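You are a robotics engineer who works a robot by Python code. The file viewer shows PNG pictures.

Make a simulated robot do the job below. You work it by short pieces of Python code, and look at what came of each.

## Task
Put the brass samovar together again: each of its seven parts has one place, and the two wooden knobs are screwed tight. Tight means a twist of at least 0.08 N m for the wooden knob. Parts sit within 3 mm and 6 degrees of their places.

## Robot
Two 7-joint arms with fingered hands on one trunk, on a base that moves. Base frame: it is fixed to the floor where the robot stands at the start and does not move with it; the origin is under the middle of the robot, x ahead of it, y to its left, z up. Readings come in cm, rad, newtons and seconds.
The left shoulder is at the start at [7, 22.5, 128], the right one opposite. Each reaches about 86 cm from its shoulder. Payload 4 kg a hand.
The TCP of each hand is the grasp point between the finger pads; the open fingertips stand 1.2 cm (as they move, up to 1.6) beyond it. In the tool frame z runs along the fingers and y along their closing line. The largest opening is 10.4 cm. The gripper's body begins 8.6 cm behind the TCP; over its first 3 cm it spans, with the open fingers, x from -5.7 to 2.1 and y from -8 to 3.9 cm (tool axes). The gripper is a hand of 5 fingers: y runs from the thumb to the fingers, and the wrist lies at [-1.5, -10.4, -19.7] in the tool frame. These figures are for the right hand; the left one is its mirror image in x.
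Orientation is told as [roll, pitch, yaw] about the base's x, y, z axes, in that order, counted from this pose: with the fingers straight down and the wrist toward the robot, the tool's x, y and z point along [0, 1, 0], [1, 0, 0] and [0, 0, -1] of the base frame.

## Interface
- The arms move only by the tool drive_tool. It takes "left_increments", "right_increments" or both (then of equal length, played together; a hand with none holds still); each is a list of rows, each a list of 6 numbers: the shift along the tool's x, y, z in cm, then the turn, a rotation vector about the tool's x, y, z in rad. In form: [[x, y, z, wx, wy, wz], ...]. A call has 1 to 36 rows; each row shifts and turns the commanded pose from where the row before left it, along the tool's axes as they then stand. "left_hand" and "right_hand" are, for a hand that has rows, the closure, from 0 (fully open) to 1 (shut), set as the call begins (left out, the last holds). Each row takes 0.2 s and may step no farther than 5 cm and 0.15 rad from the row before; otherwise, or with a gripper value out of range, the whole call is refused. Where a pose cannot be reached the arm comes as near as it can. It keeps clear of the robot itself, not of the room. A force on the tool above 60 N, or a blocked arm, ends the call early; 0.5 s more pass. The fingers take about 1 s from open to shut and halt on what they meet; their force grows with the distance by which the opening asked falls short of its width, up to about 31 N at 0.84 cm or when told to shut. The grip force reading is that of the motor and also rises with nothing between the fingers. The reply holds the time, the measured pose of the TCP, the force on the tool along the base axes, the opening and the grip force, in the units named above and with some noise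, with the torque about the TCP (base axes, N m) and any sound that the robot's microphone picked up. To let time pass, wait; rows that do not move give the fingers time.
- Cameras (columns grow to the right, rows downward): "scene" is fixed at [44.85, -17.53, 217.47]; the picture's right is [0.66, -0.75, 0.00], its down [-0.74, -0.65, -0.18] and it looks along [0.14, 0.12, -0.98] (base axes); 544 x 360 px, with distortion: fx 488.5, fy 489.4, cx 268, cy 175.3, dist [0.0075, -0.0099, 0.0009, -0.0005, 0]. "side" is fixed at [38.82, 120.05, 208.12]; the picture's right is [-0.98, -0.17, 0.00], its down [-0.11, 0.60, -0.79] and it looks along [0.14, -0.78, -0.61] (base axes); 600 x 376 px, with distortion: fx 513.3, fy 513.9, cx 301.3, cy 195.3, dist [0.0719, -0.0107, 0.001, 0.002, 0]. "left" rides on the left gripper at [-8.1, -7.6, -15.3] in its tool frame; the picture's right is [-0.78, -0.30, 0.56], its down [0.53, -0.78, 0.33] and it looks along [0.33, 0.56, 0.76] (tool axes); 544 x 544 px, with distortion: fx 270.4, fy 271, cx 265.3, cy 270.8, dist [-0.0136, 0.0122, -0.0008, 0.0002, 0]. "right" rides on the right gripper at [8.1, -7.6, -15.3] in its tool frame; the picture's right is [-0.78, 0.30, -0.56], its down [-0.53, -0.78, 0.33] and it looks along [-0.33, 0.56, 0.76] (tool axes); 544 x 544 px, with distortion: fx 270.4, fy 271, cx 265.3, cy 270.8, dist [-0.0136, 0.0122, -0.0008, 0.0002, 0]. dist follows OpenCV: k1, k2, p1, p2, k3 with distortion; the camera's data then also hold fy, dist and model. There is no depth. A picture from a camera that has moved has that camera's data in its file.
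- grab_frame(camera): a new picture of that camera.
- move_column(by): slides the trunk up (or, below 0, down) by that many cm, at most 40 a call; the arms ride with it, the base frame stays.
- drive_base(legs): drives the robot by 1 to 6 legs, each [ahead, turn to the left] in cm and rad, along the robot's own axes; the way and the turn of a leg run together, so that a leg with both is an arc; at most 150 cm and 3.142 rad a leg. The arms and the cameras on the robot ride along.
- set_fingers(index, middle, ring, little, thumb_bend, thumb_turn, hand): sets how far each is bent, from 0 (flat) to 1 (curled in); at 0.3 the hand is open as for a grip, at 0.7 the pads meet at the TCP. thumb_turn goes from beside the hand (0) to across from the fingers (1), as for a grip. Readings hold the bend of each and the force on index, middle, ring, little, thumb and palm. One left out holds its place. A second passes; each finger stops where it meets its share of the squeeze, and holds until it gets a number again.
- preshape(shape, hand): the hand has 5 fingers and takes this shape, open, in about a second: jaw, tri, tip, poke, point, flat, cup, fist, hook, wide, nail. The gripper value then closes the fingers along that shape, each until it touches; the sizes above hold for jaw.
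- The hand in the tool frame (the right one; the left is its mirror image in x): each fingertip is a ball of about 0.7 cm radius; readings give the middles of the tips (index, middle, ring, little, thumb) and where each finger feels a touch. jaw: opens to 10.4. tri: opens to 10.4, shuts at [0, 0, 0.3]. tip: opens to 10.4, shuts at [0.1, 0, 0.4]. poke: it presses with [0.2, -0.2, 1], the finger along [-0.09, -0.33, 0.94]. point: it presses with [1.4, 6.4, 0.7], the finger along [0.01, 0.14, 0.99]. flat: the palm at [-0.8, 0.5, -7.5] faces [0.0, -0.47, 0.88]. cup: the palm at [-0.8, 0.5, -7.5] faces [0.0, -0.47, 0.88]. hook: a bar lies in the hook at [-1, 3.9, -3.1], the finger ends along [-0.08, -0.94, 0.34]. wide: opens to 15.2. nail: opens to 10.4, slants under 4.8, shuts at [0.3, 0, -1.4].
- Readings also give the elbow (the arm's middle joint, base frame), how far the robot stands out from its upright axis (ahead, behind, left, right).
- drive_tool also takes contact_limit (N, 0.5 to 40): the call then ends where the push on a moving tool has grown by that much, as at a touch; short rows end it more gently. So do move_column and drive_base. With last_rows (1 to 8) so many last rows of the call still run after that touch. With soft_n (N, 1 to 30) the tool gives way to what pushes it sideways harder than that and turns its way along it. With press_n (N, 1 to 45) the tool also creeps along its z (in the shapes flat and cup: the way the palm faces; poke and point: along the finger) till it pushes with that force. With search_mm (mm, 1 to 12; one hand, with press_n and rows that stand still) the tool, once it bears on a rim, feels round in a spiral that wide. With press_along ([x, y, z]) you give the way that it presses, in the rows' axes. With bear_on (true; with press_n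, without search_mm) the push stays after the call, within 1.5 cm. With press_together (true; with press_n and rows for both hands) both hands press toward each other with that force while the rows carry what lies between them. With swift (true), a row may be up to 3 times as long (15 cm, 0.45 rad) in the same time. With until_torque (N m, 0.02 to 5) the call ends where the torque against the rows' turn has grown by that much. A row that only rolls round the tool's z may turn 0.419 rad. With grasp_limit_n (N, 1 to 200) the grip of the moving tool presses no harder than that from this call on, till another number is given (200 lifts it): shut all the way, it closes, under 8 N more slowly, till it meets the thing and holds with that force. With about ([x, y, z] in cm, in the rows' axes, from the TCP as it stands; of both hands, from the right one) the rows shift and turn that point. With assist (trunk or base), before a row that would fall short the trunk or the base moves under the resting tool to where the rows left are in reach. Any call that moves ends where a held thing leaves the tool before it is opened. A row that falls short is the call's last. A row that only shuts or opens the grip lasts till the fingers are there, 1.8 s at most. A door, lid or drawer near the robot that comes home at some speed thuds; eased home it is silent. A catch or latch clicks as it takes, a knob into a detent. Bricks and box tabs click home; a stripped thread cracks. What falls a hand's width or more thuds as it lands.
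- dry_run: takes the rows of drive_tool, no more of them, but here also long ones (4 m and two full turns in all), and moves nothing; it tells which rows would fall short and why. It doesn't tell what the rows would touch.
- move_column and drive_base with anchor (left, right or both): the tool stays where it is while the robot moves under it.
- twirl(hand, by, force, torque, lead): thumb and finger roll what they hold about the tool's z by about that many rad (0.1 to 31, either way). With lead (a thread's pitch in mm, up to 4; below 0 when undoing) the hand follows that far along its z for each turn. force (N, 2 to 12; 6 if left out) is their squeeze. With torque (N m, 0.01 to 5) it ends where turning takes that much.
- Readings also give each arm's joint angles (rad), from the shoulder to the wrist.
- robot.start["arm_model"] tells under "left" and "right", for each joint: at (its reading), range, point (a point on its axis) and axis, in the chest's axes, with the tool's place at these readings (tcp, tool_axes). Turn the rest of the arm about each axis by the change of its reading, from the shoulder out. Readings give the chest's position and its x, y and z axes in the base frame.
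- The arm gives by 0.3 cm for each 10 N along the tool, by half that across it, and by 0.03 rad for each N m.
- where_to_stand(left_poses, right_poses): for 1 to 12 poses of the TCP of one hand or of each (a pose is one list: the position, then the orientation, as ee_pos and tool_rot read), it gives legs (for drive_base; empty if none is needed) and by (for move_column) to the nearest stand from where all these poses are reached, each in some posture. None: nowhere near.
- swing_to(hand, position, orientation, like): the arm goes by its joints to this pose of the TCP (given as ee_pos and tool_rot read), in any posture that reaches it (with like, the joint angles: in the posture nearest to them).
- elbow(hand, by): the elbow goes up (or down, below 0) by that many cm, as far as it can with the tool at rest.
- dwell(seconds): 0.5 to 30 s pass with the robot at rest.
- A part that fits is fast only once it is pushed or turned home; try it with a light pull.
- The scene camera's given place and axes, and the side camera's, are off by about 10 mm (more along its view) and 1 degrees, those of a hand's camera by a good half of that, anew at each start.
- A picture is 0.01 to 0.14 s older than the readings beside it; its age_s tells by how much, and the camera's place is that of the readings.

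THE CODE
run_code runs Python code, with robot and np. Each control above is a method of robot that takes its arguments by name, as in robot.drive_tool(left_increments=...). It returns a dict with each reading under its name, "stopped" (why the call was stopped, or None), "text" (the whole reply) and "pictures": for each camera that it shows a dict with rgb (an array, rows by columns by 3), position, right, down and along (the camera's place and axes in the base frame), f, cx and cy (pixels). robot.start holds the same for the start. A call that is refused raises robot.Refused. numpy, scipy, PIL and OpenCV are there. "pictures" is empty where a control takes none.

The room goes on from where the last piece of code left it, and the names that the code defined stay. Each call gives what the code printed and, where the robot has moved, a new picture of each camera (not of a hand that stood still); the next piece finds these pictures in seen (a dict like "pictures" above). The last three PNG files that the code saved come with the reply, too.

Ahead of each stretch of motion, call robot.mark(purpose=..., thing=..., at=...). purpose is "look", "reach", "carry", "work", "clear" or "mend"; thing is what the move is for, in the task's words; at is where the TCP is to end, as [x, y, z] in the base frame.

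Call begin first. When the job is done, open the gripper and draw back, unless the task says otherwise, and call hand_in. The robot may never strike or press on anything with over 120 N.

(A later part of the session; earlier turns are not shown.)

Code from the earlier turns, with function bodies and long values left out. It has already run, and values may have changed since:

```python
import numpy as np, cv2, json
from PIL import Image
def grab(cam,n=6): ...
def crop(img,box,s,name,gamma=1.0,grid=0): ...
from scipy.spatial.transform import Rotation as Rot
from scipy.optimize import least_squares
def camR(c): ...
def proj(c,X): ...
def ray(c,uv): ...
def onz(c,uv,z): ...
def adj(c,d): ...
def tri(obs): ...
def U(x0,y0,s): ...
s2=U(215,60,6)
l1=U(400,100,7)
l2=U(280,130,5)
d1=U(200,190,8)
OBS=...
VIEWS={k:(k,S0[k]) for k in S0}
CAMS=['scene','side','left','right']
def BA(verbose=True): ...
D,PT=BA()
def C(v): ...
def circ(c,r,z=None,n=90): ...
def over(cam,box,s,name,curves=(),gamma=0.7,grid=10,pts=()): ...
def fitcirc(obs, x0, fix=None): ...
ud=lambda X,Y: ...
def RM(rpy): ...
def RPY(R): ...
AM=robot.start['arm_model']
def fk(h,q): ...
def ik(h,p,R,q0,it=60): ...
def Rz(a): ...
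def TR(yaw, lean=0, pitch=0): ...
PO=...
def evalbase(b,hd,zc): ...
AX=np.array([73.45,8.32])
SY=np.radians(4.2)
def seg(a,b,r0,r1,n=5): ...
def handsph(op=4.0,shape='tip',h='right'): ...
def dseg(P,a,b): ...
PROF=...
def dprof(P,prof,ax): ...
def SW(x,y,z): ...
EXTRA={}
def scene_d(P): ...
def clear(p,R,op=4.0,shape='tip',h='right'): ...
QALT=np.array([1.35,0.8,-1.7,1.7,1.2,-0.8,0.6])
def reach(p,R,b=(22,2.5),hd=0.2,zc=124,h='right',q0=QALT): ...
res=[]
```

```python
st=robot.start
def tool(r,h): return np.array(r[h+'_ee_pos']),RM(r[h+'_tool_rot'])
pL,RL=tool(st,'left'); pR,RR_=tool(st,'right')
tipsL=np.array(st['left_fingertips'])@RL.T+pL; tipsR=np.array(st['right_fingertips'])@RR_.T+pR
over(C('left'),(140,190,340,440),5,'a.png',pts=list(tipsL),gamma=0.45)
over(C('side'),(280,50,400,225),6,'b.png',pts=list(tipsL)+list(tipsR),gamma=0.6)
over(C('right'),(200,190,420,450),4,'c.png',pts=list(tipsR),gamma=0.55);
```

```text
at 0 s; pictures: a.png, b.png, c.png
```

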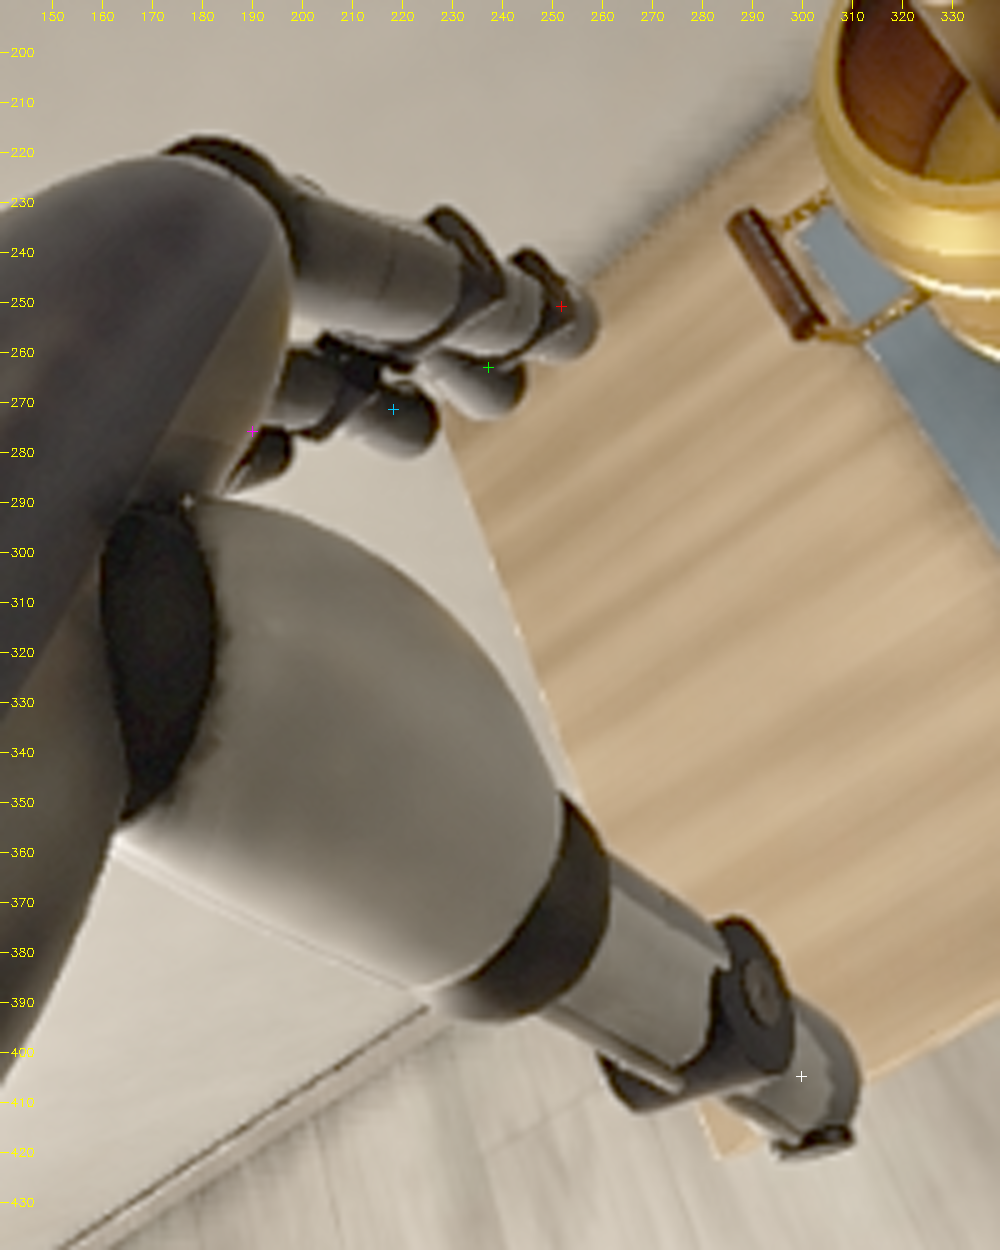

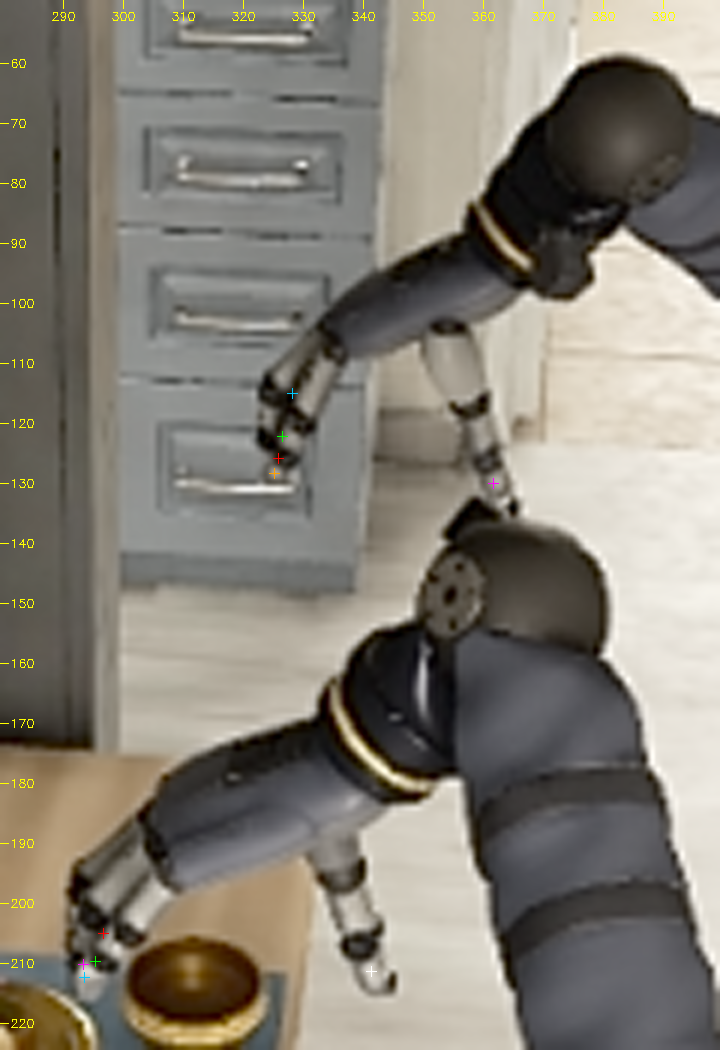

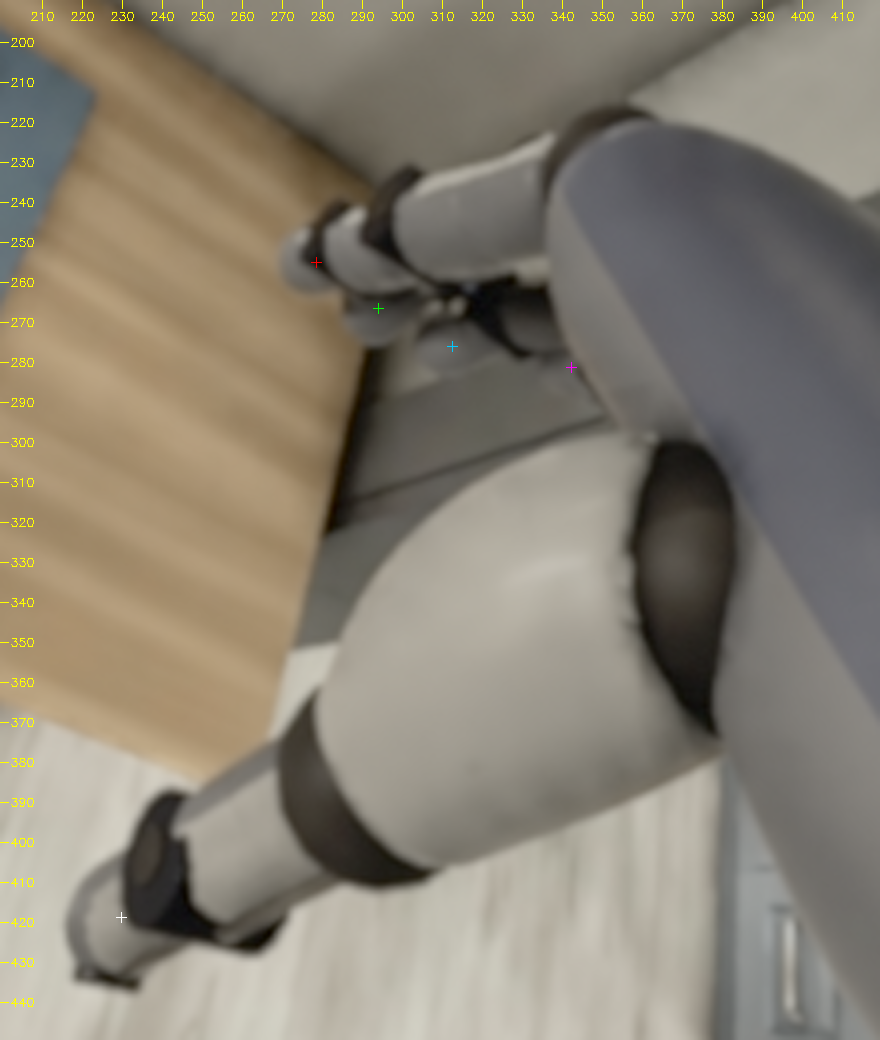

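```python
def handsph(op=4.0,shape='tip',h='right'):
    y=op/2+0.7; S=[]
    a=np.arctan2(y-3.3,7.4)-np.arctan2(2.6,7.3); c_,s_=np.cos(a),np.sin(a)
    rot=lambda v:(3.3+v[0]*c_+v[1]*s_,-7-v[0]*s_+v[1]*c_)
    pip=rot((2.7,3.2)); dip=rot((3.0,5.4))
    def finger(x0,x1,dz=0):
        return seg((x0,y,0.4+dz),(x0*.7+x1*.3,dip[0],dip[1]+dz),.7,.8,3)+seg((x0*.7+x1*.3,dip[0],dip[1]+dz),(x0*.45+x1*.55,*pip),.8,.85,3)+seg((x0*.45+x1*.55,*pip),(x1,3.2,-7),.85,1.05,4)
    S+=finger(0.2 if shape=='tip' else 0.6,1.3)
    cur=[-1.1,-2.9,-4.8]
    if shape!='tip': S+=finger(-1.1,-0.8); cur=cur[1:]
    if shape=='jaw': S+=finger(-2.8,-2.8,-.4)+finger(-4.3,-4.8,-1.8); cur=[]
    S+=seg((0,-y,.3),(0,-y*.8-0.7,-1.9),.7,.9,3)+seg((0,-y*.8-0.7,-1.9),(0,-y*.5-1.6,-4.6),.9,1.1,3)+seg((0,-y*.5-1.6,-4.6),(0.3,-3,-9),1.2,1.5,3)
    for x in cur: S+=seg((x,3.1,-7),(x,2.2,-2.9),1,.9,3)+seg((x,2.2,-2.9),(x,0,-2.1),.9,.8,3)+seg((x,0,-2.1),(x,-1.5,-3.5),.8,.7,2)
    for x in(0.7,-1.7,-4.1): S+=seg((x,2.2,-7.8),(x*.7-.45,-5,-12.5),1.6,2.0,6)
    S+=seg((-1.5,-6.6,-14.6),(-1.5,-10.4,-19.7),3.4,4.2,4)
    S+=seg((1.5,-7,-15.3),(8.1,-8,-16),.7,.7,5)+[np.array([8.4,-8.2,-16.1,2.3])]
    S=np.array(S)
    if h=='left': S[:,0]*=-1
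    return S
PROF=[(0,86.6),(5.5,86.6),(5.5,88.7),(4.5,89.5),(4.5,92),(7.3,95.3),(7.7,103.2),(7.3,105.2),(6.3,106.2),(6.2,106.8),(1.85,106.85),(1.85,110.8),(0,110.8)]
EXTRA['crown']=lambda P:dprof(P,[(0,86.6),(2.9,86.6),(3.1,89.5),(4.5,92.3),(4.5,93.5),(0,93.5)],PT['crown'][:2])
LAST=robot.start
def pose(h): return tool(LAST,h)
def mkpath(h,wps,v=3.2,w=0.12,sm=2.0,start=None):
    p0,R0_=start if start else pose(h)
    K=[np.r_[p0,0,0,0]]; T=[0]; Rp=R0_
    for wp in wps:
        p=np.array(wp[0],float); R=Rp if wp[1] is None else wp[1]; vv=wp[2] if len(wp)>2 else v
        k=np.r_[p,Rot.from_matrix(R@R0_.T).as_rotvec()]
        T.append(T[-1]+max(np.linalg.norm(k[:3]-K[-1][:3])/vv,np.linalg.norm(k[3:]-K[-1][3:])/w,1e-3)); K.append(k); Rp=R
    K=np.array(K); T=np.array(T); n=max(1,int(np.ceil(T[-1]+sm-1e-6))); T=T*(n-sm)/T[-1] if n>sm else T
    out=[]
    for i in range(1,n+1):
        ts=np.linspace(i-sm,i,21); k=np.array([np.interp(ts,T,K[:,j]).mean() for j in range(6)])
        if i==n: k=K[-1]
        out.append((k[:3],Rot.from_rotvec(k[3:]).as_matrix()@R0_))
    return [(p0,R0_)]+out
def rows(pa):
    return [np.r_[a[1].T@(b[0]-a[0]),Rot.from_matrix(a[1].T@b[1]).as_rotvec()].round(5).tolist() for a,b in zip(pa[:-1],pa[1:])]
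def chk(h,pa,op=3,shape='tip'):
    cs=[clear(p,R,op,shape,h) for p,R in pa]
    print(len(pa)-1,'rows; clearance',{k:min(c[k] for c in cs) for k in cs[0]})
def rep(r,h):
    global LAST
    LAST=r
    print('t',r['clock'],'stopped',r['stopped'])
    for hh in ([h] if isinstance(h,str) else h):
        print(hh,'pos',r[hh+'_ee_pos'],'rot',np.round(np.degrees(r[hh+'_tool_rot']),1),'F',r[hh+'_wrist_force'],'M',r[hh+'_moment'],'open',r[hh+'_opening'],'grip',r[hh+'_grip_force'],'ff',r[hh+'_finger forces'])
        print('   q',r[hh+'_joint angles'],'elbow',r[hh+'_elbow'],'tips',r[hh+'_fingertips'])
    std=set(robot.start.keys())
    for k in r:
        if k not in std: print('  ',k,r[k])
    return r
def go(h,pa,op=None,**kw):
    a={h+'_increments':rows(pa) if isinstance(pa[0],tuple) else pa}
    if op is not None: a[h+'_hand']=float(np.clip(1-op/10.4,0,1))
    return rep(robot.drive_tool(**a,**kw),h)
def dry(h,pa): print(robot.dry_run(**{h+'_increments':rows(pa)})['text'])
Rk=TR(7,0,14)
pa=mkpath('left',[([55.5,0,110],TR(4,0,9)),([61.3,-6.5,99],Rk)])
chk('left',pa,8); dry('left',pa)
for pt in(0,10,14,20): print(pt,clear([62.27,7.56,101.7],TR(4,0,pt),0.8,'tip','left'),clear([62.27,7.56,101.7],TR(4,0,pt),2,'tip','left')['body'])
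pb=mkpath('left',[([61.6,-6.5,92.7],Rk),([61.6,-6.5,99],Rk),([60.5,0,105],Rk),([62.27,7.56,106],TR(4,0,14)),([62.27,7.56,101.7],None)],start=pa[-1]); chk('left',pb,1); dry('left',pa+pb[1:])
```

```text
14 rows; clearance {'body': 6.4, 'handle': 5.3, 'tap': 8.2, 'wall': 28.7, 'clock': 26.8, 'door': 33.2, 'table': 10.3, 'crown': 6.3}
every row is in reach
left fingertips at the last pose, as now bent (base frame): [[67.0, -6.5, 100.1], [66.9, -4.8, 100.0], [66.7, -3.1, 100.5], [65.8, -1.7, 102.2], [55.6, -7.3, 97.4]]
0 {'body': -0.6, 'handle': 6.3, 'tap': 2.5, 'wall': 28.1, 'clock': 27.8, 'door': 44.9, 'table': 14.0, 'crown': 20.0} -0.9
10 {'body': 0.0, 'handle': 6.9, 'tap': 2.4, 'wall': 28.6, 'clock': 28.7, 'door': 45.6, 'table': 13.9, 'crown': 19.9} -0.3
14 {'body': 0.3, 'handle': 7.1, 'tap': 2.3, 'wall': 28.9, 'clock': 29.1, 'door': 45.9, 'table': 13.8, 'crown': 19.9} 0.0
20 {'body': 0.6, 'handle': 7.5, 'tap': 2.2, 'wall': 29.3, 'clock': 29.7, 'door': 46.4, 'table': 13.7, 'crown': 19.9} 0.2
13 rows; clearance {'body': 0.2, 'handle': 6.1, 'tap': 2.3, 'wall': 28.8, 'clock': 26.8, 'door': 33.0, 'table': 6.4, 'crown': 4.4}
every row is in reach
left fingertips at the last pose, as now bent (base frame): [[68.0, 7.3, 102.8], [68.0, 9.0, 102.7], [67.8, 10.7, 103.1], [67.0, 12.2, 104.9], [56.6, 7.1, 100.1]]
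at 0 s; pictures: scene, side
```

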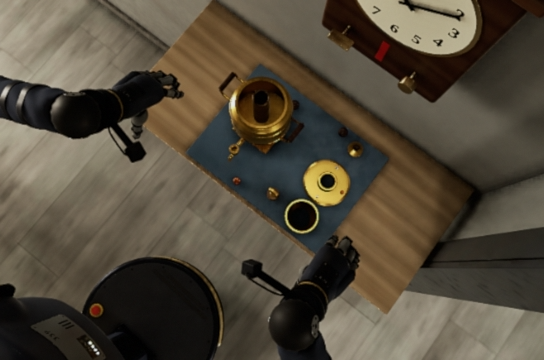

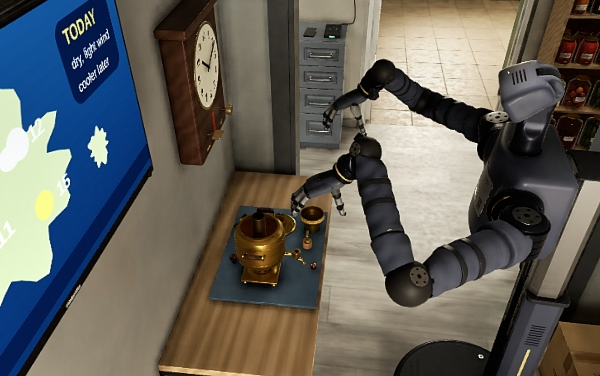

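```python
robot.mark(purpose='reach',thing='tap key',at=[61.6,-6.5,92.7])
r=rep(robot.preshape(shape='tip',hand='left'),'left')
Rk=TR(7,0,16)
pa=mkpath('left',[([55.5,0,110],TR(4,0,10)),([61.0,-6.5,98],Rk)])
r=go('left',pa,op=3.2)
print(r['text'])
L1=grab('left',4)
VIEWS['L1']=('left',L1)
crop(L1['rgb'],(200,170,544,480),3,'a.png',0.65,20);
```

```text
t 0.9 stopped None
left pos [53.97, 18.13, 124.26] rot [ 0.1 -0.1 -0.1] F [-0.4, -0.6, 0.1] M [0.01, 0.01, -0.02] open 10.32 grip 0.0 ff [0.0, 0.0, 0.0, 0.0, 0.1, 0.0]
   q [1.599, 0.78, -1.082, 1.922, 1.178, -1.735, 1.002] elbow [31.9, 44.52, 129.63] tips [[-0.06, 5.8, 0.27], [0.96, -0.34, -4.19], [2.46, -0.73, -4.93], [3.62, -0.79, -5.61], [-0.06, -5.92, 0.19]]
t 4.2 stopped None
left pos [60.9, -6.67, 97.84] rot [  0.  -15.9   6.9] F [0.1, 0.3, -0.4] M [-0.02, -0.03, 0.01] open 3.34 grip 0.0 ff [0.1, 0.0, 0.0, 0.1, 0.0, 0.0]
   q [1.236, 0.077, -1.587, 1.456, 0.318, -1.482, 1.599] elbow [37.88, 23.21, 117.14] tips [[0.0, 2.18, 0.4], [0.89, -0.36, -4.75], [2.52, -0.73, -5.48], [3.71, -0.76, -6.1], [0.02, -2.44, 0.25]]
   left joints allow a turn about the tool's z of [1.222, -1.047]
clock: 4.2
left_ee_pos: [60.9, -6.67, 97.84]
left_tool_rot: [0.0, -0.277, 0.12]
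left_wrist_force: [0.1, 0.3, -0.4]
left_moment: [-0.02, -0.03, 0.01]
left_opening: 3.34
left_grip_force: 0.0
left_shape: tip
left_bend: [0.58, 0.93, 0.95, 0.96, 0.57, 1.0]
left_finger forces: [0.1, 0.0, 0.0, 0.1, 0.0, 0.0]
left_fingertips: [[0.0, 2.18, 0.4], [0.89, -0.36, -4.75], [2.52, -0.73, -5.48], [3.71, -0.76, -6.1], [0.02, -2.44, 0.25]]
left_joint angles: [1.236, 0.077, -1.587, 1.456, 0.318, -1.482, 1.599]
left_elbow: [37.88, 23.21, 117.14]
right_ee_pos: [52.73, -24.85, 123.31]
right_tool_rot: [-0.001, 0.001, -0.001]
right_wrist_force: [-0.1, 0.2, -0.7]
right_moment: [-0.01, 0.02, -0.02]
right_opening: 10.37
right_grip_force: 0.0
right_shape: jaw
right_bend: [0.3, 0.3, 0.3, 0.3, 0.3, 0.97]
right_finger forces: [0.0, 0.0, 0.0, 0.1, 0.0, 0.0]
right_fingertips: [[0.6, 5.86, 0.34], [-1.08, 5.9, 0.4], [-2.8, 5.92, 0.03], [-4.31, 5.67, -1.87], [0.05, -5.89, 0.15]]
right_joint angles: [1.335, 0.88, -0.747, 1.979, -2.028, 1.826, -2.328]
right_elbow: [28.79, -47.07, 124.39]
left joints allow a turn about the tool's z of: [1.222, -1.047]
trunk travel left (down, up): [-77.5, 16.5]
robot x, y, heading: [-0.06, 0.09, -0.004]
stands out: [65.0, 27.0, 30.8, 55.1]
chest position: [0.06, 0.09, 128.06]
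chest axes: [[1.0, 0.0, -0.0001], [0.0, 1.0, 0.0002], [0.0001, -0.0002, 1.0]]
at 4 s; pictures: scene, left, side, a.png
```

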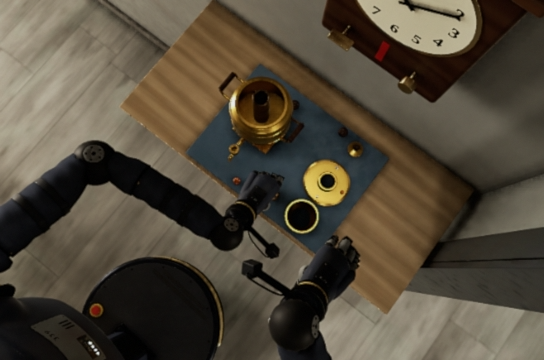

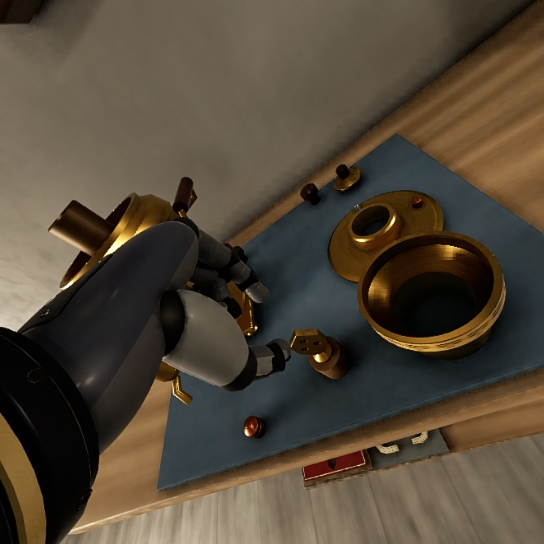

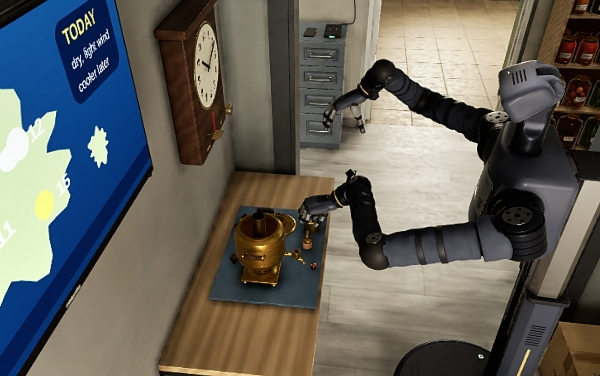

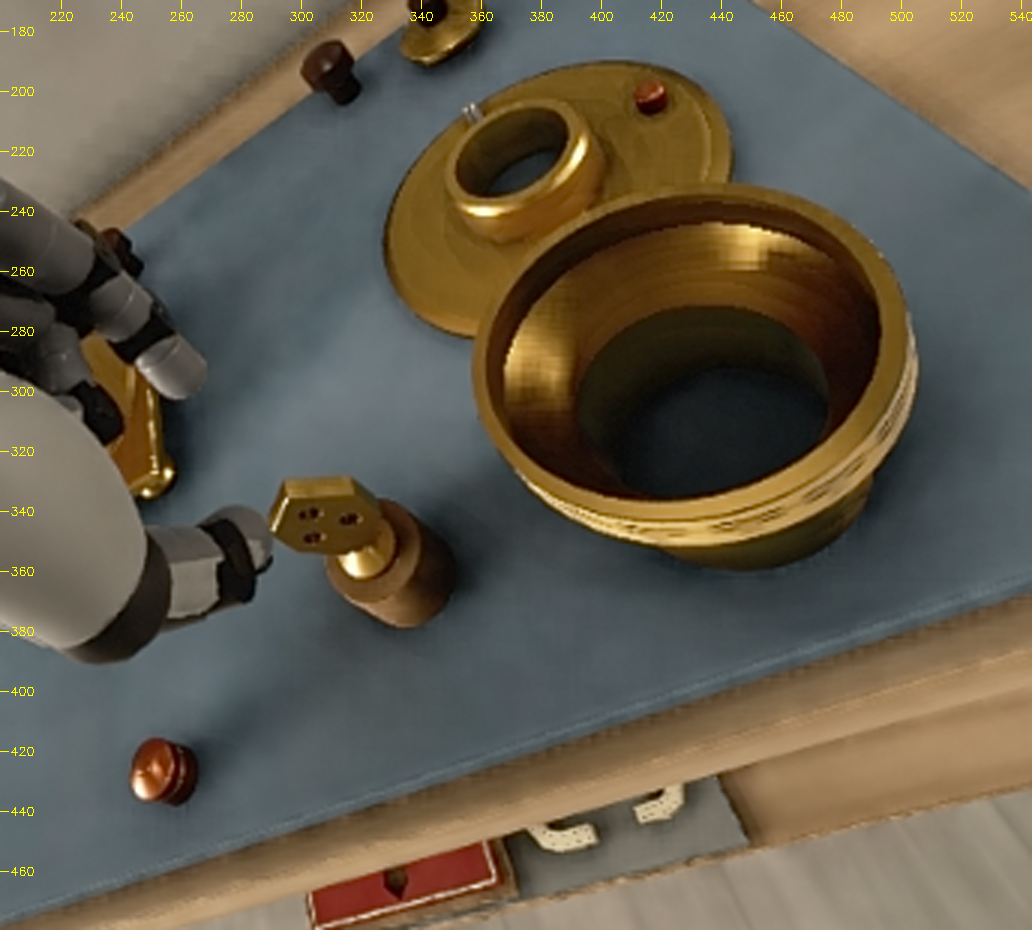

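```python
over(C('L1'),(235,270,365,390),8,'a.png',gamma=0.6,pts=[PT['keytop']]+list(np.array(LAST['left_fingertips'])[[0,4]]@pose('left')[1].T+pose('left')[0]))
over(C('L1'),(290,120,460,290),6,'b.png',gamma=0.6,pts=[PT[k] for k in('mFR','knobA','capk','studF','pin','lid')])
over(C('L1'),(140,350,290,500),6,'c.png',gamma=0.6,pts=[PT[k] for k in('mNL','vent','tap')]);
```

```text
at 4 s; pictures: a.png, b.png, c.png
```

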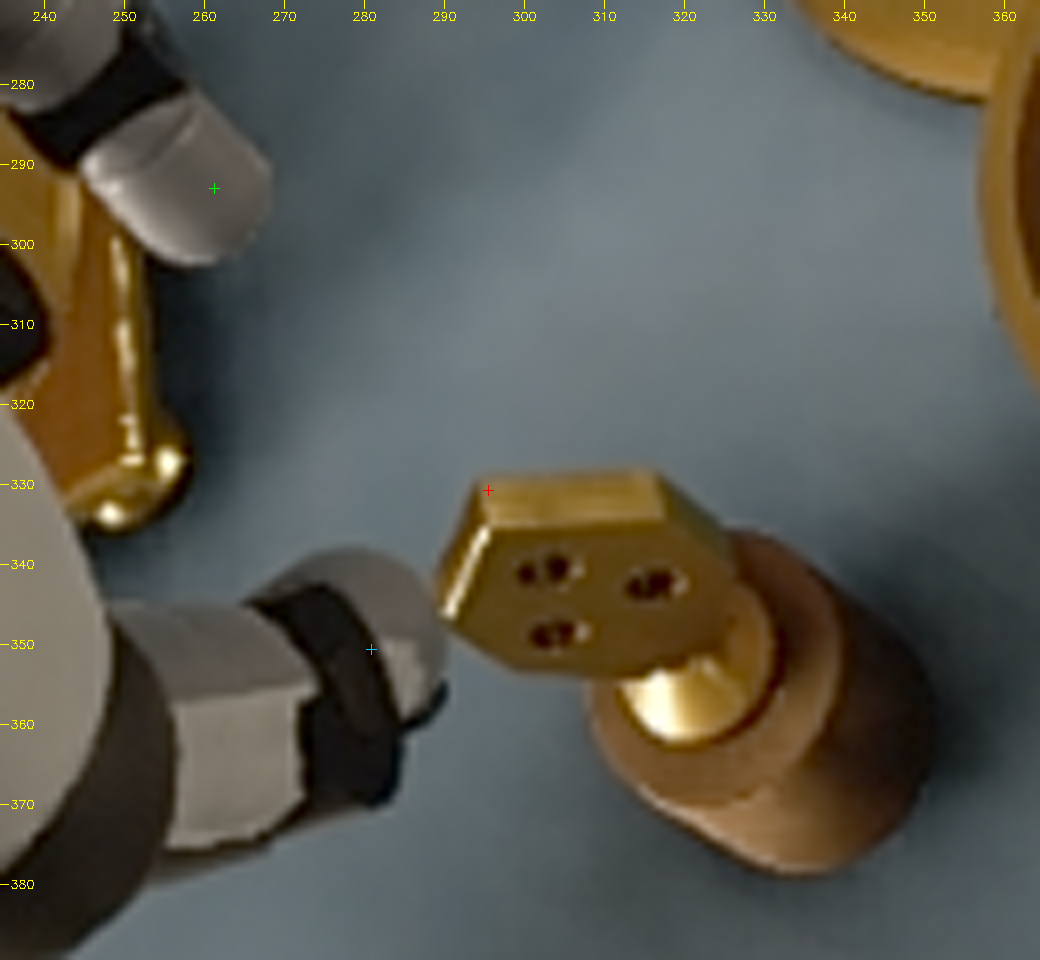

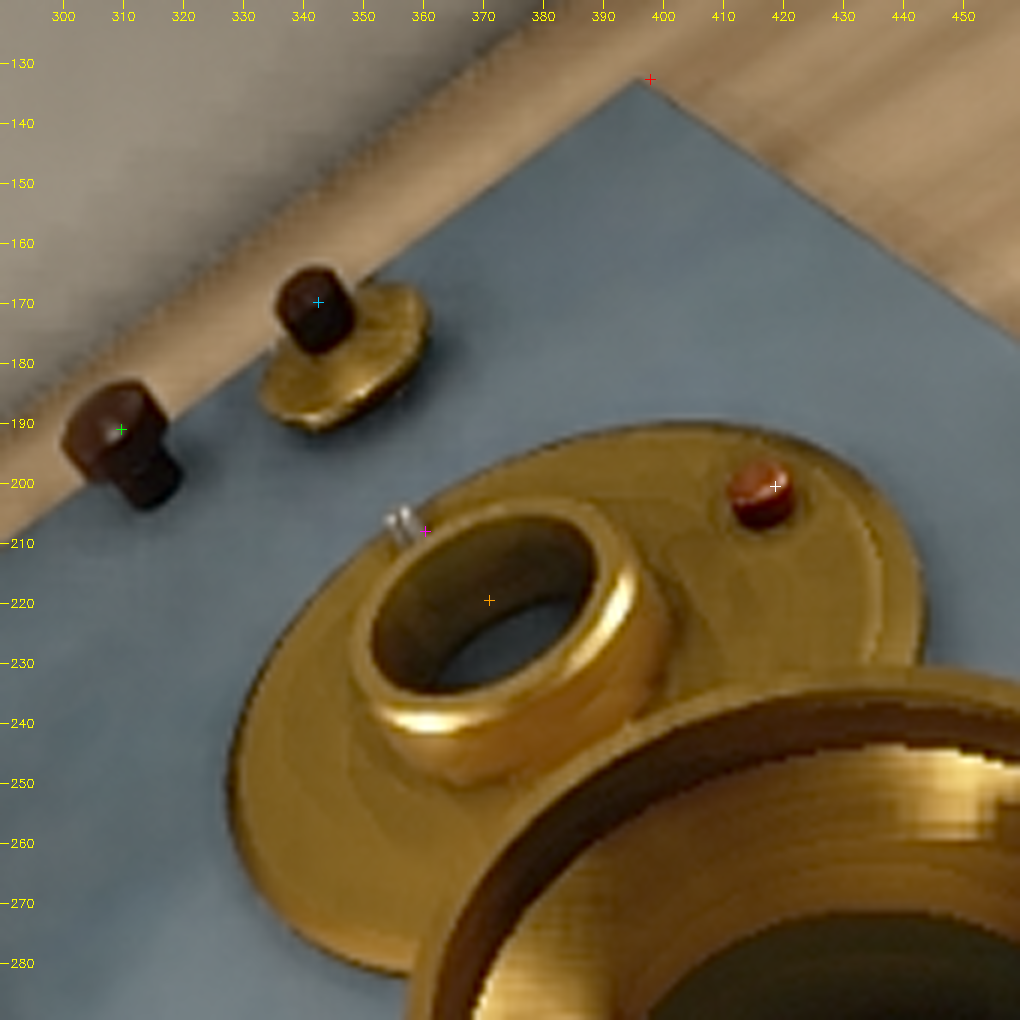

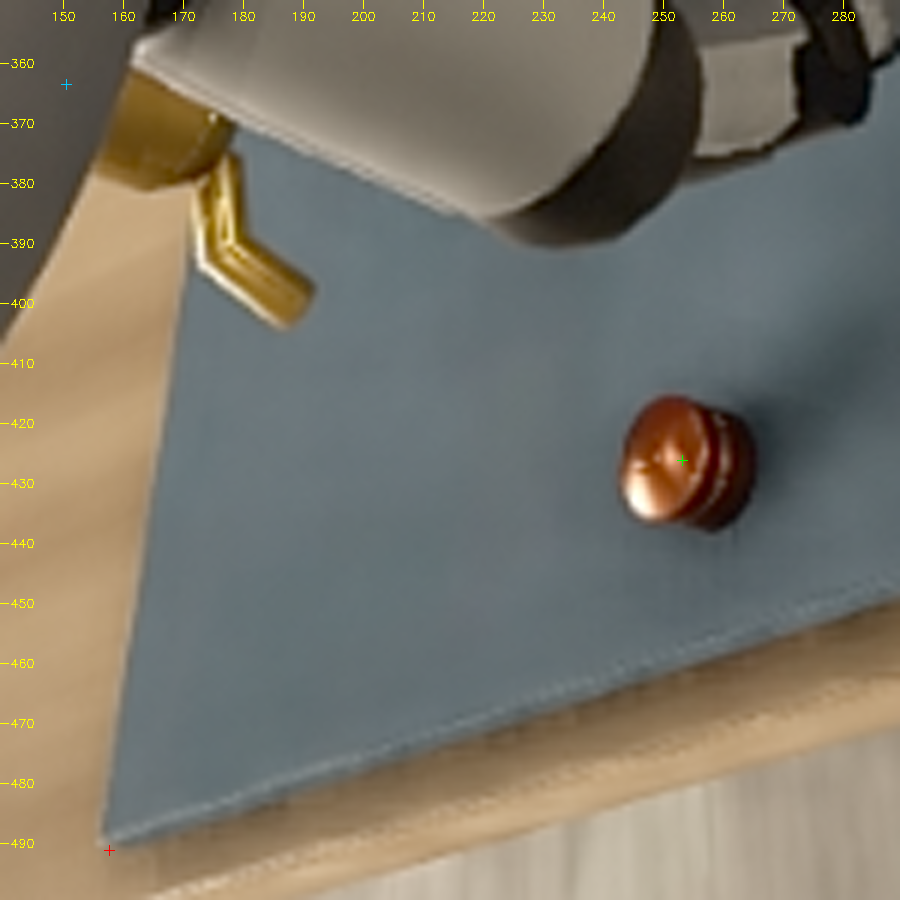

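```python
ua=U(235,270,8); ub=U(290,120,6); uc=U(140,350,6)
OBS['mFR'].append(('L1',ub(639,77))); OBS['mNL'].append(('L1',uc(102,841)))
OBS['lid'].append(('L1',ub(484,603))); OBS['pin'].append(('L1',ub(760,490))); OBS['studF'].append(('L1',ub(405,530)))
OBS['knobA'].append(('L1',ub(116,425))); OBS['capk'].append(('L1',ub(313,299)))
OBS['keytop'].append(('L1',ua(485,502)))
OBS['kNa']=[('left',l1(728,897)),('L1',ua(490,527))]
OBS['kNl']=[('left',l1(660,967)),('L1',ua(445,620))]
OBS['kNr']=[('left',l1(797,881)),('L1',ua(665,522))]
OBS['kFa']=[('left',l1(711,879)),('L1',ua(480,478))]
OBS['venttop']=[('left',l2(873,822)),('L1',uc(664,459)),('scene',s2(129,723))]
OBS['spout']=[('scene',s2(88,598)),('left',l2(685,800)),('side',d1(833,586)),('L1',uc(298,305))]
def tipw(r,h,i):
    p,R=tool(r,h); return R@np.array(r[h+'_fingertips'][i])+p
FIX=[('left',tipw(st,'left',0),(250.9,253.5),1.0),('L1',tipw(LAST,'left',0),(259.3,293.3),0.8),('L1',tipw(LAST,'left',4),(279.3,348.9),1.0),
     ('right',tipw(st,'right',0),(277.5,254.8),1.0),('right',tipw(st,'right',4),(227.3,420),1.5)]
def BA(verbose=True,only=None):
    names=list(OBS)
    X0=np.array([PT[n] if n in PT else tri([(C(v),uv) for v,uv in OBS[n]]) for n in names])
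    def res(p):
        Dd={c:p[6*i:6*i+6] for i,c in enumerate(CAMS)}
        X=p[24:].reshape(-1,3); out=[]
        cs={v:adj(c,Dd[k]) for v,(k,c) in VIEWS.items()}
        for n,x in zip(names,X):
            for v,uv in OBS[n]: out+=list((proj(cs[v],x)[0]-uv)/0.5)
        for v,x,uv,sg in FIX: out+=list((proj(cs[v],x)[0]-uv)/sg)
        for c in CAMS:
            sp,sr=(0.7,0.012) if c in('scene','side') else (0.35,0.007)
            out+=list(Dd[c][:3]/np.array([sp,sp,sp*1.5]))+list(Dd[c][3:]/sr)
        m=[X[names.index(k)][2] for k in('mFL','mNL','mFR','mNR')]
        out+=list((np.array(m)-np.mean(m))/0.05)
        return np.array(out)
    s=least_squares(res,np.r_[np.concatenate([D[c] for c in CAMS]),X0.ravel()],loss='soft_l1',x_scale='jac',max_nfev=40)
    Dn={c:s.x[6*i:6*i+6] for i,c in enumerate(CAMS)}
    Pn=dict(zip(names,s.x[24:].reshape(-1,3)))
    if verbose:
        for c in CAMS: print(c,np.round(Dn[c],4))
        for n in names:
            if only and n not in only: continue
            print(n,np.round(Pn[n],2),[ (v,np.round(proj(adj(VIEWS[v][1],Dn[VIEWS[v][0]]),Pn[n])[0]-uv,1).tolist()) for v,uv in OBS[n]])
        print('fix',[(v,np.round(proj(adj(VIEWS[v][1],Dn[VIEWS[v][0]]),x)[0]-uv,1).tolist()) for v,x,uv,sg in FIX])
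    return Dn,Pn
D,PT=BA()
standtop=[(C('L1'),[ua(588,700),ua(620,768),ua(725,806),ua(800,755),ua(840,660),ua(810,570),ua(740,530)]),(C('left'),[l1(603,1005),l1(640,1042),l1(700,1050),l1(770,1020),l1(800,975),l1(625,960)])]
print('stand top',fitcirc(standtop,[61.6,-6.5,89.3,1.5]))
print('collar',fitcirc([(C('L1'),[ua(622,700),ua(680,743),ua(740,722),ua(775,650),ua(755,595)])],[61.6,-6.5,89.3,1.0],fix={2:fitcirc(standtop,[61.6,-6.5,89.3,1.5])[0][2]+0.1}))
```

```text
scene [ 0.5047  0.2064  0.3775  0.0051  0.0069 -0.008 ]
side [-0.1168 -0.2024  0.834  -0.0031 -0.0106 -0.0014]
left [-0.0541  0.2938 -0.4958 -0.0023  0.0034  0.0147]
right [ 0.2032  0.0057  0.6871 -0.0025 -0.0029 -0.0077]
mFL [87.05 21.01 86.93] [('scene', [-0.2, -0.3]), ('left', [0.7, 0.3]), ('side', [-0.3, -0.3])]
mNL [54.12 18.74 86.92] [('scene', [-0.5, -0.1]), ('left', [-0.2, -0.9]), ('side', [0.1, -0.6]), ('L1', [0.1, 0.3])]
mFR [ 89.83 -23.64  86.94] [('scene', [-0.4, 0.0]), ('left', [-0.3, -0.6]), ('right', [0.3, 0.3]), ('side', [-0.0, 0.5]), ('L1', [0.1, 0.2])]
mNR [ 57.05 -26.01  86.93] [('right', [-0.0, -0.0]), ('side', [0.0, -0.1])]
studF [ 78.01 -14.64  88.33] [('scene', [-0.2, -0.3]), ('left', [0.1, -0.2]), ('right', [-0.5, -0.8]), ('L1', [0.5, 0.0])]
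studN [ 68.59 -15.88  88.27] [('scene', [0.1, -0.2]), ('left', [0.1, 0.0]), ('right', [-0.0, 0.0])]
pin [ 73.93 -20.01  88.3 ] [('scene', [0.0, -0.1]), ('left', [0.0, 0.1]), ('right', [-0.4, -0.3]), ('L1', [0.2, -0.1])]
lid [ 73.35 -15.29  89.75] [('scene', [0.2, 0.1]), ('left', [-0.1, -0.1]), ('right', [-0.0, 0.3]), ('L1', [-0.1, 0.0])]
knobA [86.58 -9.69 89.1 ] [('scene', [0.4, 0.2]), ('left', [0.2, -0.2]), ('right', [0.1, -0.3]), ('L1', [-0.1, 0.7])]
capk [ 85.54 -15.13  89.54] [('scene', [0.1, 0.4]), ('left', [-0.0, -0.3]), ('right', [0.4, 0.0]), ('L1', [-0.2, 0.5])]
cap [ 85.38 -15.13  87.9 ] [('scene', [-0.1, -0.1]), ('left', [-0.0, -0.1]), ('right', [-0.0, 0.1])]
vent [57.48  2.95 88.2 ] [('scene', [0.2, 0.1]), ('left', [-0.2, 0.1]), ('side', [0.2, -0.1])]
tap [62.11  7.42 97.89] [('scene', [0.1, -0.2]), ('left', [0.1, 0.1]), ('side', [0.0, -0.0])]
chim [ 73.17   8.2  110.9 ] [('scene', [-0.0, 0.1]), ('left', [-0.1, -0.2]), ('side', [0.1, 0.3])]
baseNR [68.12  2.15 88.63] [('scene', [0.1, -0.2]), ('left', [0.1, -0.0]), ('right', [-0.1, 0.1])]
crown [ 61.21 -16.23  93.73] [('scene', [-0.2, -0.2]), ('right', [0.2, 0.1]), ('side', [0.1, 0.0])]
knobB [83.68  5.14 89.26] [('scene', [-0.0, 0.1]), ('side', [-0.1, -0.0])]
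keytop [61.47 -6.65 93.97] [('scene', [-0.1, 0.1]), ('left', [-0.0, 0.5]), ('right', [-0.0, 0.4]), ('L1', [-0.1, -0.5])]
kNa [61.18 -6.64 93.93] [('left', [0.1, 0.4]), ('L1', [-0.0, -0.2])]
kNl [61.05 -5.33 92.84] [('left', [-0.1, -0.3]), ('L1', [0.0, 0.2])]
kNr [61.14 -8.03 92.86] [('left', [0.1, 0.4]), ('L1', [-0.0, -0.2])]
kFa [61.68 -6.67 94.03] [('left', [0.0, 0.1]), ('L1', [-0.0, -0.1])]
venttop [57.48  2.97 88.44] [('left', [0.0, 0.8]), ('L1', [-0.1, -0.2]), ('scene', [0.3, 0.2])]
spout [59.86  7.24 92.85] [('scene', [0.3, 0.6]), ('left', [-0.2, -0.4]), ('side', [-0.1, 0.2]), ('L1', [-0.1, 0.2])]
fix [('left', [-0.3, -1.9]), ('L1', [0.6, 0.2]), ('L1', [-0.2, 1.4]), ('right', [0.1, 0.1]), ('right', [0.2, -1.1])]
stand top (array([61.3448867 , -6.63784515, 89.42558525,  1.5675555 ]), np.float64(0.06930993668372024))
collar (array([61.46790223, -6.51548705, 89.52558525,  0.99415117]), np.float64(0.010986628806783848))
at 4 s; pictures: none, as the robot has not moved
```

```python
def drawhand(cam,box,s,name,h,op,shape='tip',pz=None):
    p,R=pz if pz else pose(h); S=handsph(op,shape,h); Pw=S[:,:3]@R.T+p
    a=crop(cam['rgb'],box,s,None,0.5,10)
    uv=(proj(cam,Pw)-np.array(box[:2])+0.5)*s; dep=(Pw-cam['position'])@cam['along']
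    for u,d_,r_ in zip(uv,dep,S[:,3]):
        if d_>5 and abs(u).max()<5000: cv2.circle(a,(int(u[0]),int(u[1])),int(r_*cam['f']/d_*s),(0,255,0),1)
    Image.fromarray(a).save(name)
drawhand(C('L1'),(150,200,300,400),5,'a.png','left',3.1)
sd1=grab('side',4); sc1=grab('scene',4)
drawhand(adj(sd1,D['side']),(285,160,385,250),9,'b.png','left',3.1)
drawhand(adj(sc1,D['scene']),(200,160,300,275),8,'c.png','left',3.1)
```

```text
at 4 s; pictures: a.png, b.png, c.png
```

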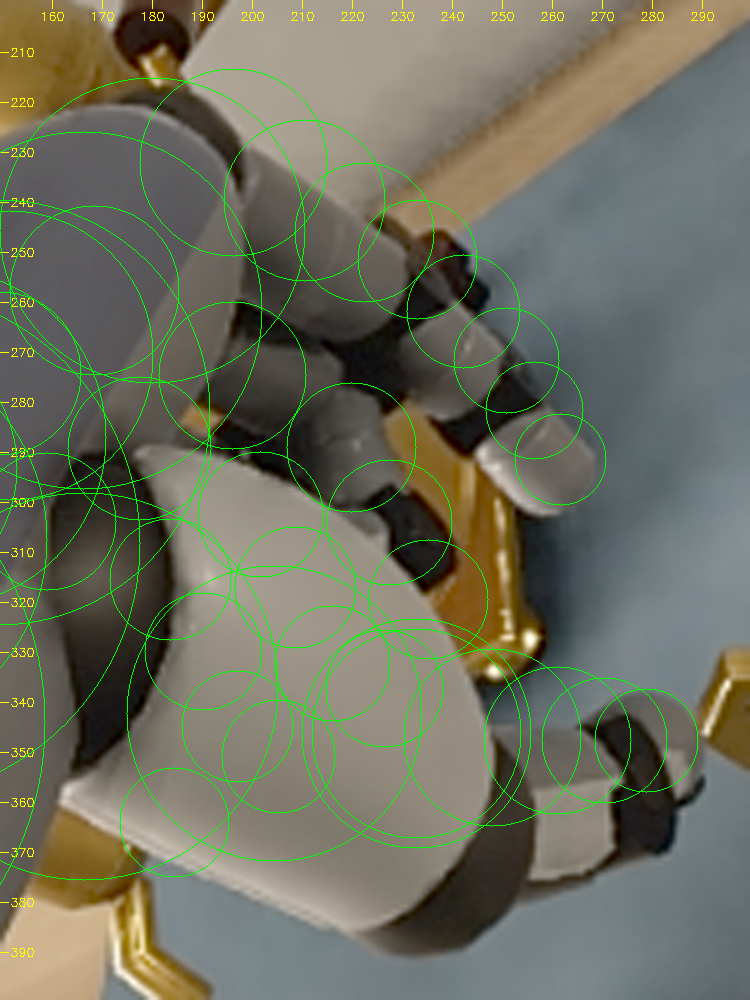

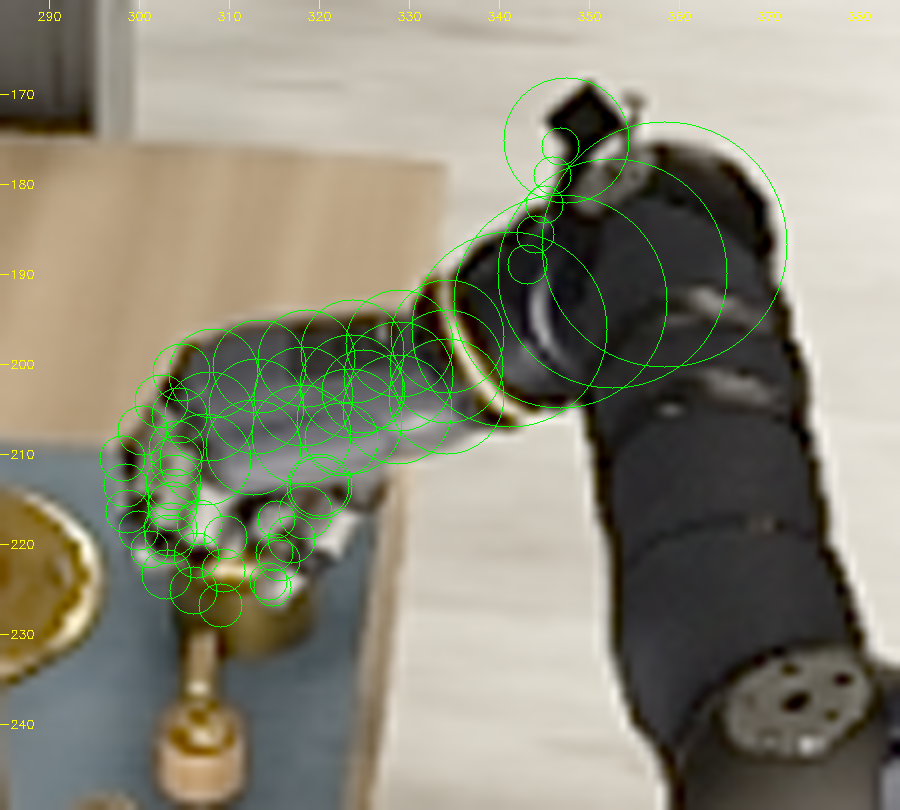

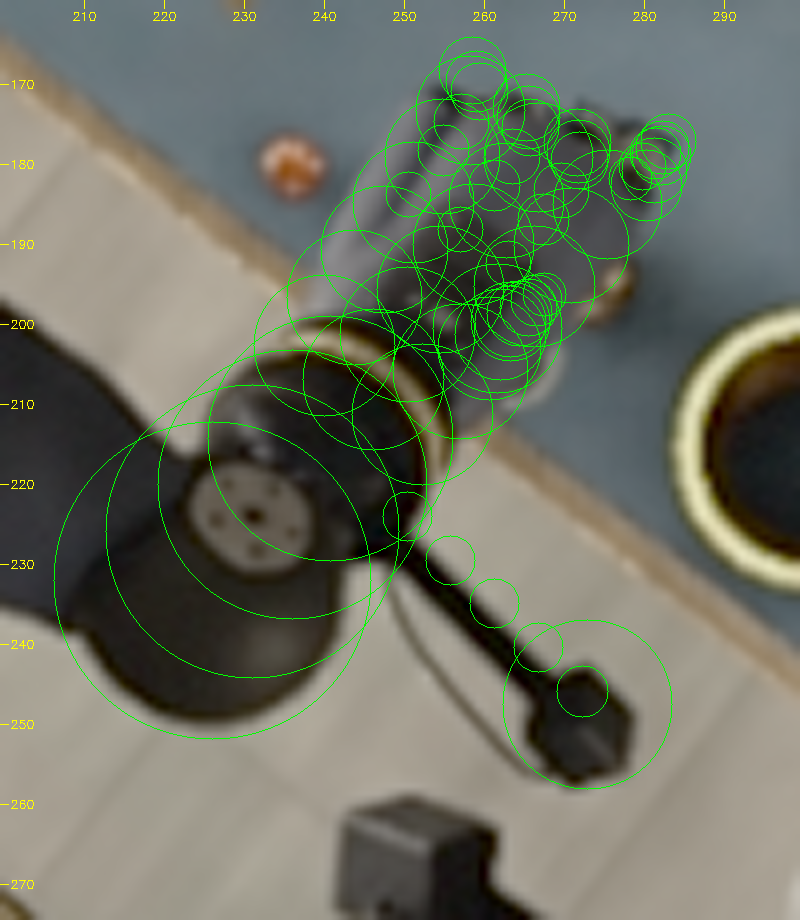

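```python
PIN=np.array([0,-0.07,0.35])
Rk=TR(4,0,9)
g=np.array([61.43,-6.63,92.75])-Rk@PIN
pa=mkpath('left',[(g+[0,0,2.2],Rk,1.6),(g,Rk,1.0)],w=0.06)
r=go('left',pa,op=2.6)
L2=grab('left',4); VIEWS['L2']=('left',L2)
pw=[tipw(LAST,'left',0),tipw(LAST,'left',4)]; print(np.round(pw,2),np.round(np.mean(pw,0),2))
over(C('L2'),(225,260,345,390),8,'a.png',gamma=0.6,pts=[PT[k] for k in('kNa','kNl','kNr','kFa')]+pw,curves=[circ([61.42,-6.62,89.43],1.55)]);
```

```text
t 6.0 stopped None
left pos [61.48, -6.57, 93.12] rot [-0.1 -9.1  4.1] F [0.3, -0.3, -0.5] M [0.02, 0.01, 0.02] open 2.35 grip 0.1 ff [0.0, 0.0, 0.0, 0.1, 0.0, 0.0]
   q [1.192, 0.073, -1.587, 1.335, 0.401, -1.33, 1.517] elbow [37.75, 22.87, 115.48] tips [[-0.01, 1.98, 0.35], [0.89, -0.36, -4.75], [2.52, -0.73, -5.48], [3.59, -0.73, -6.11], [-0.01, -2.12, 0.32]]
   left joints allow a turn about the tool's z of [1.047, -1.047]
[[63.49 -6.44 93.09]
 [59.44 -6.73 92.47]] [61.46 -6.58 92.78]
at 6 s; pictures: scene, left, side, a.png
```

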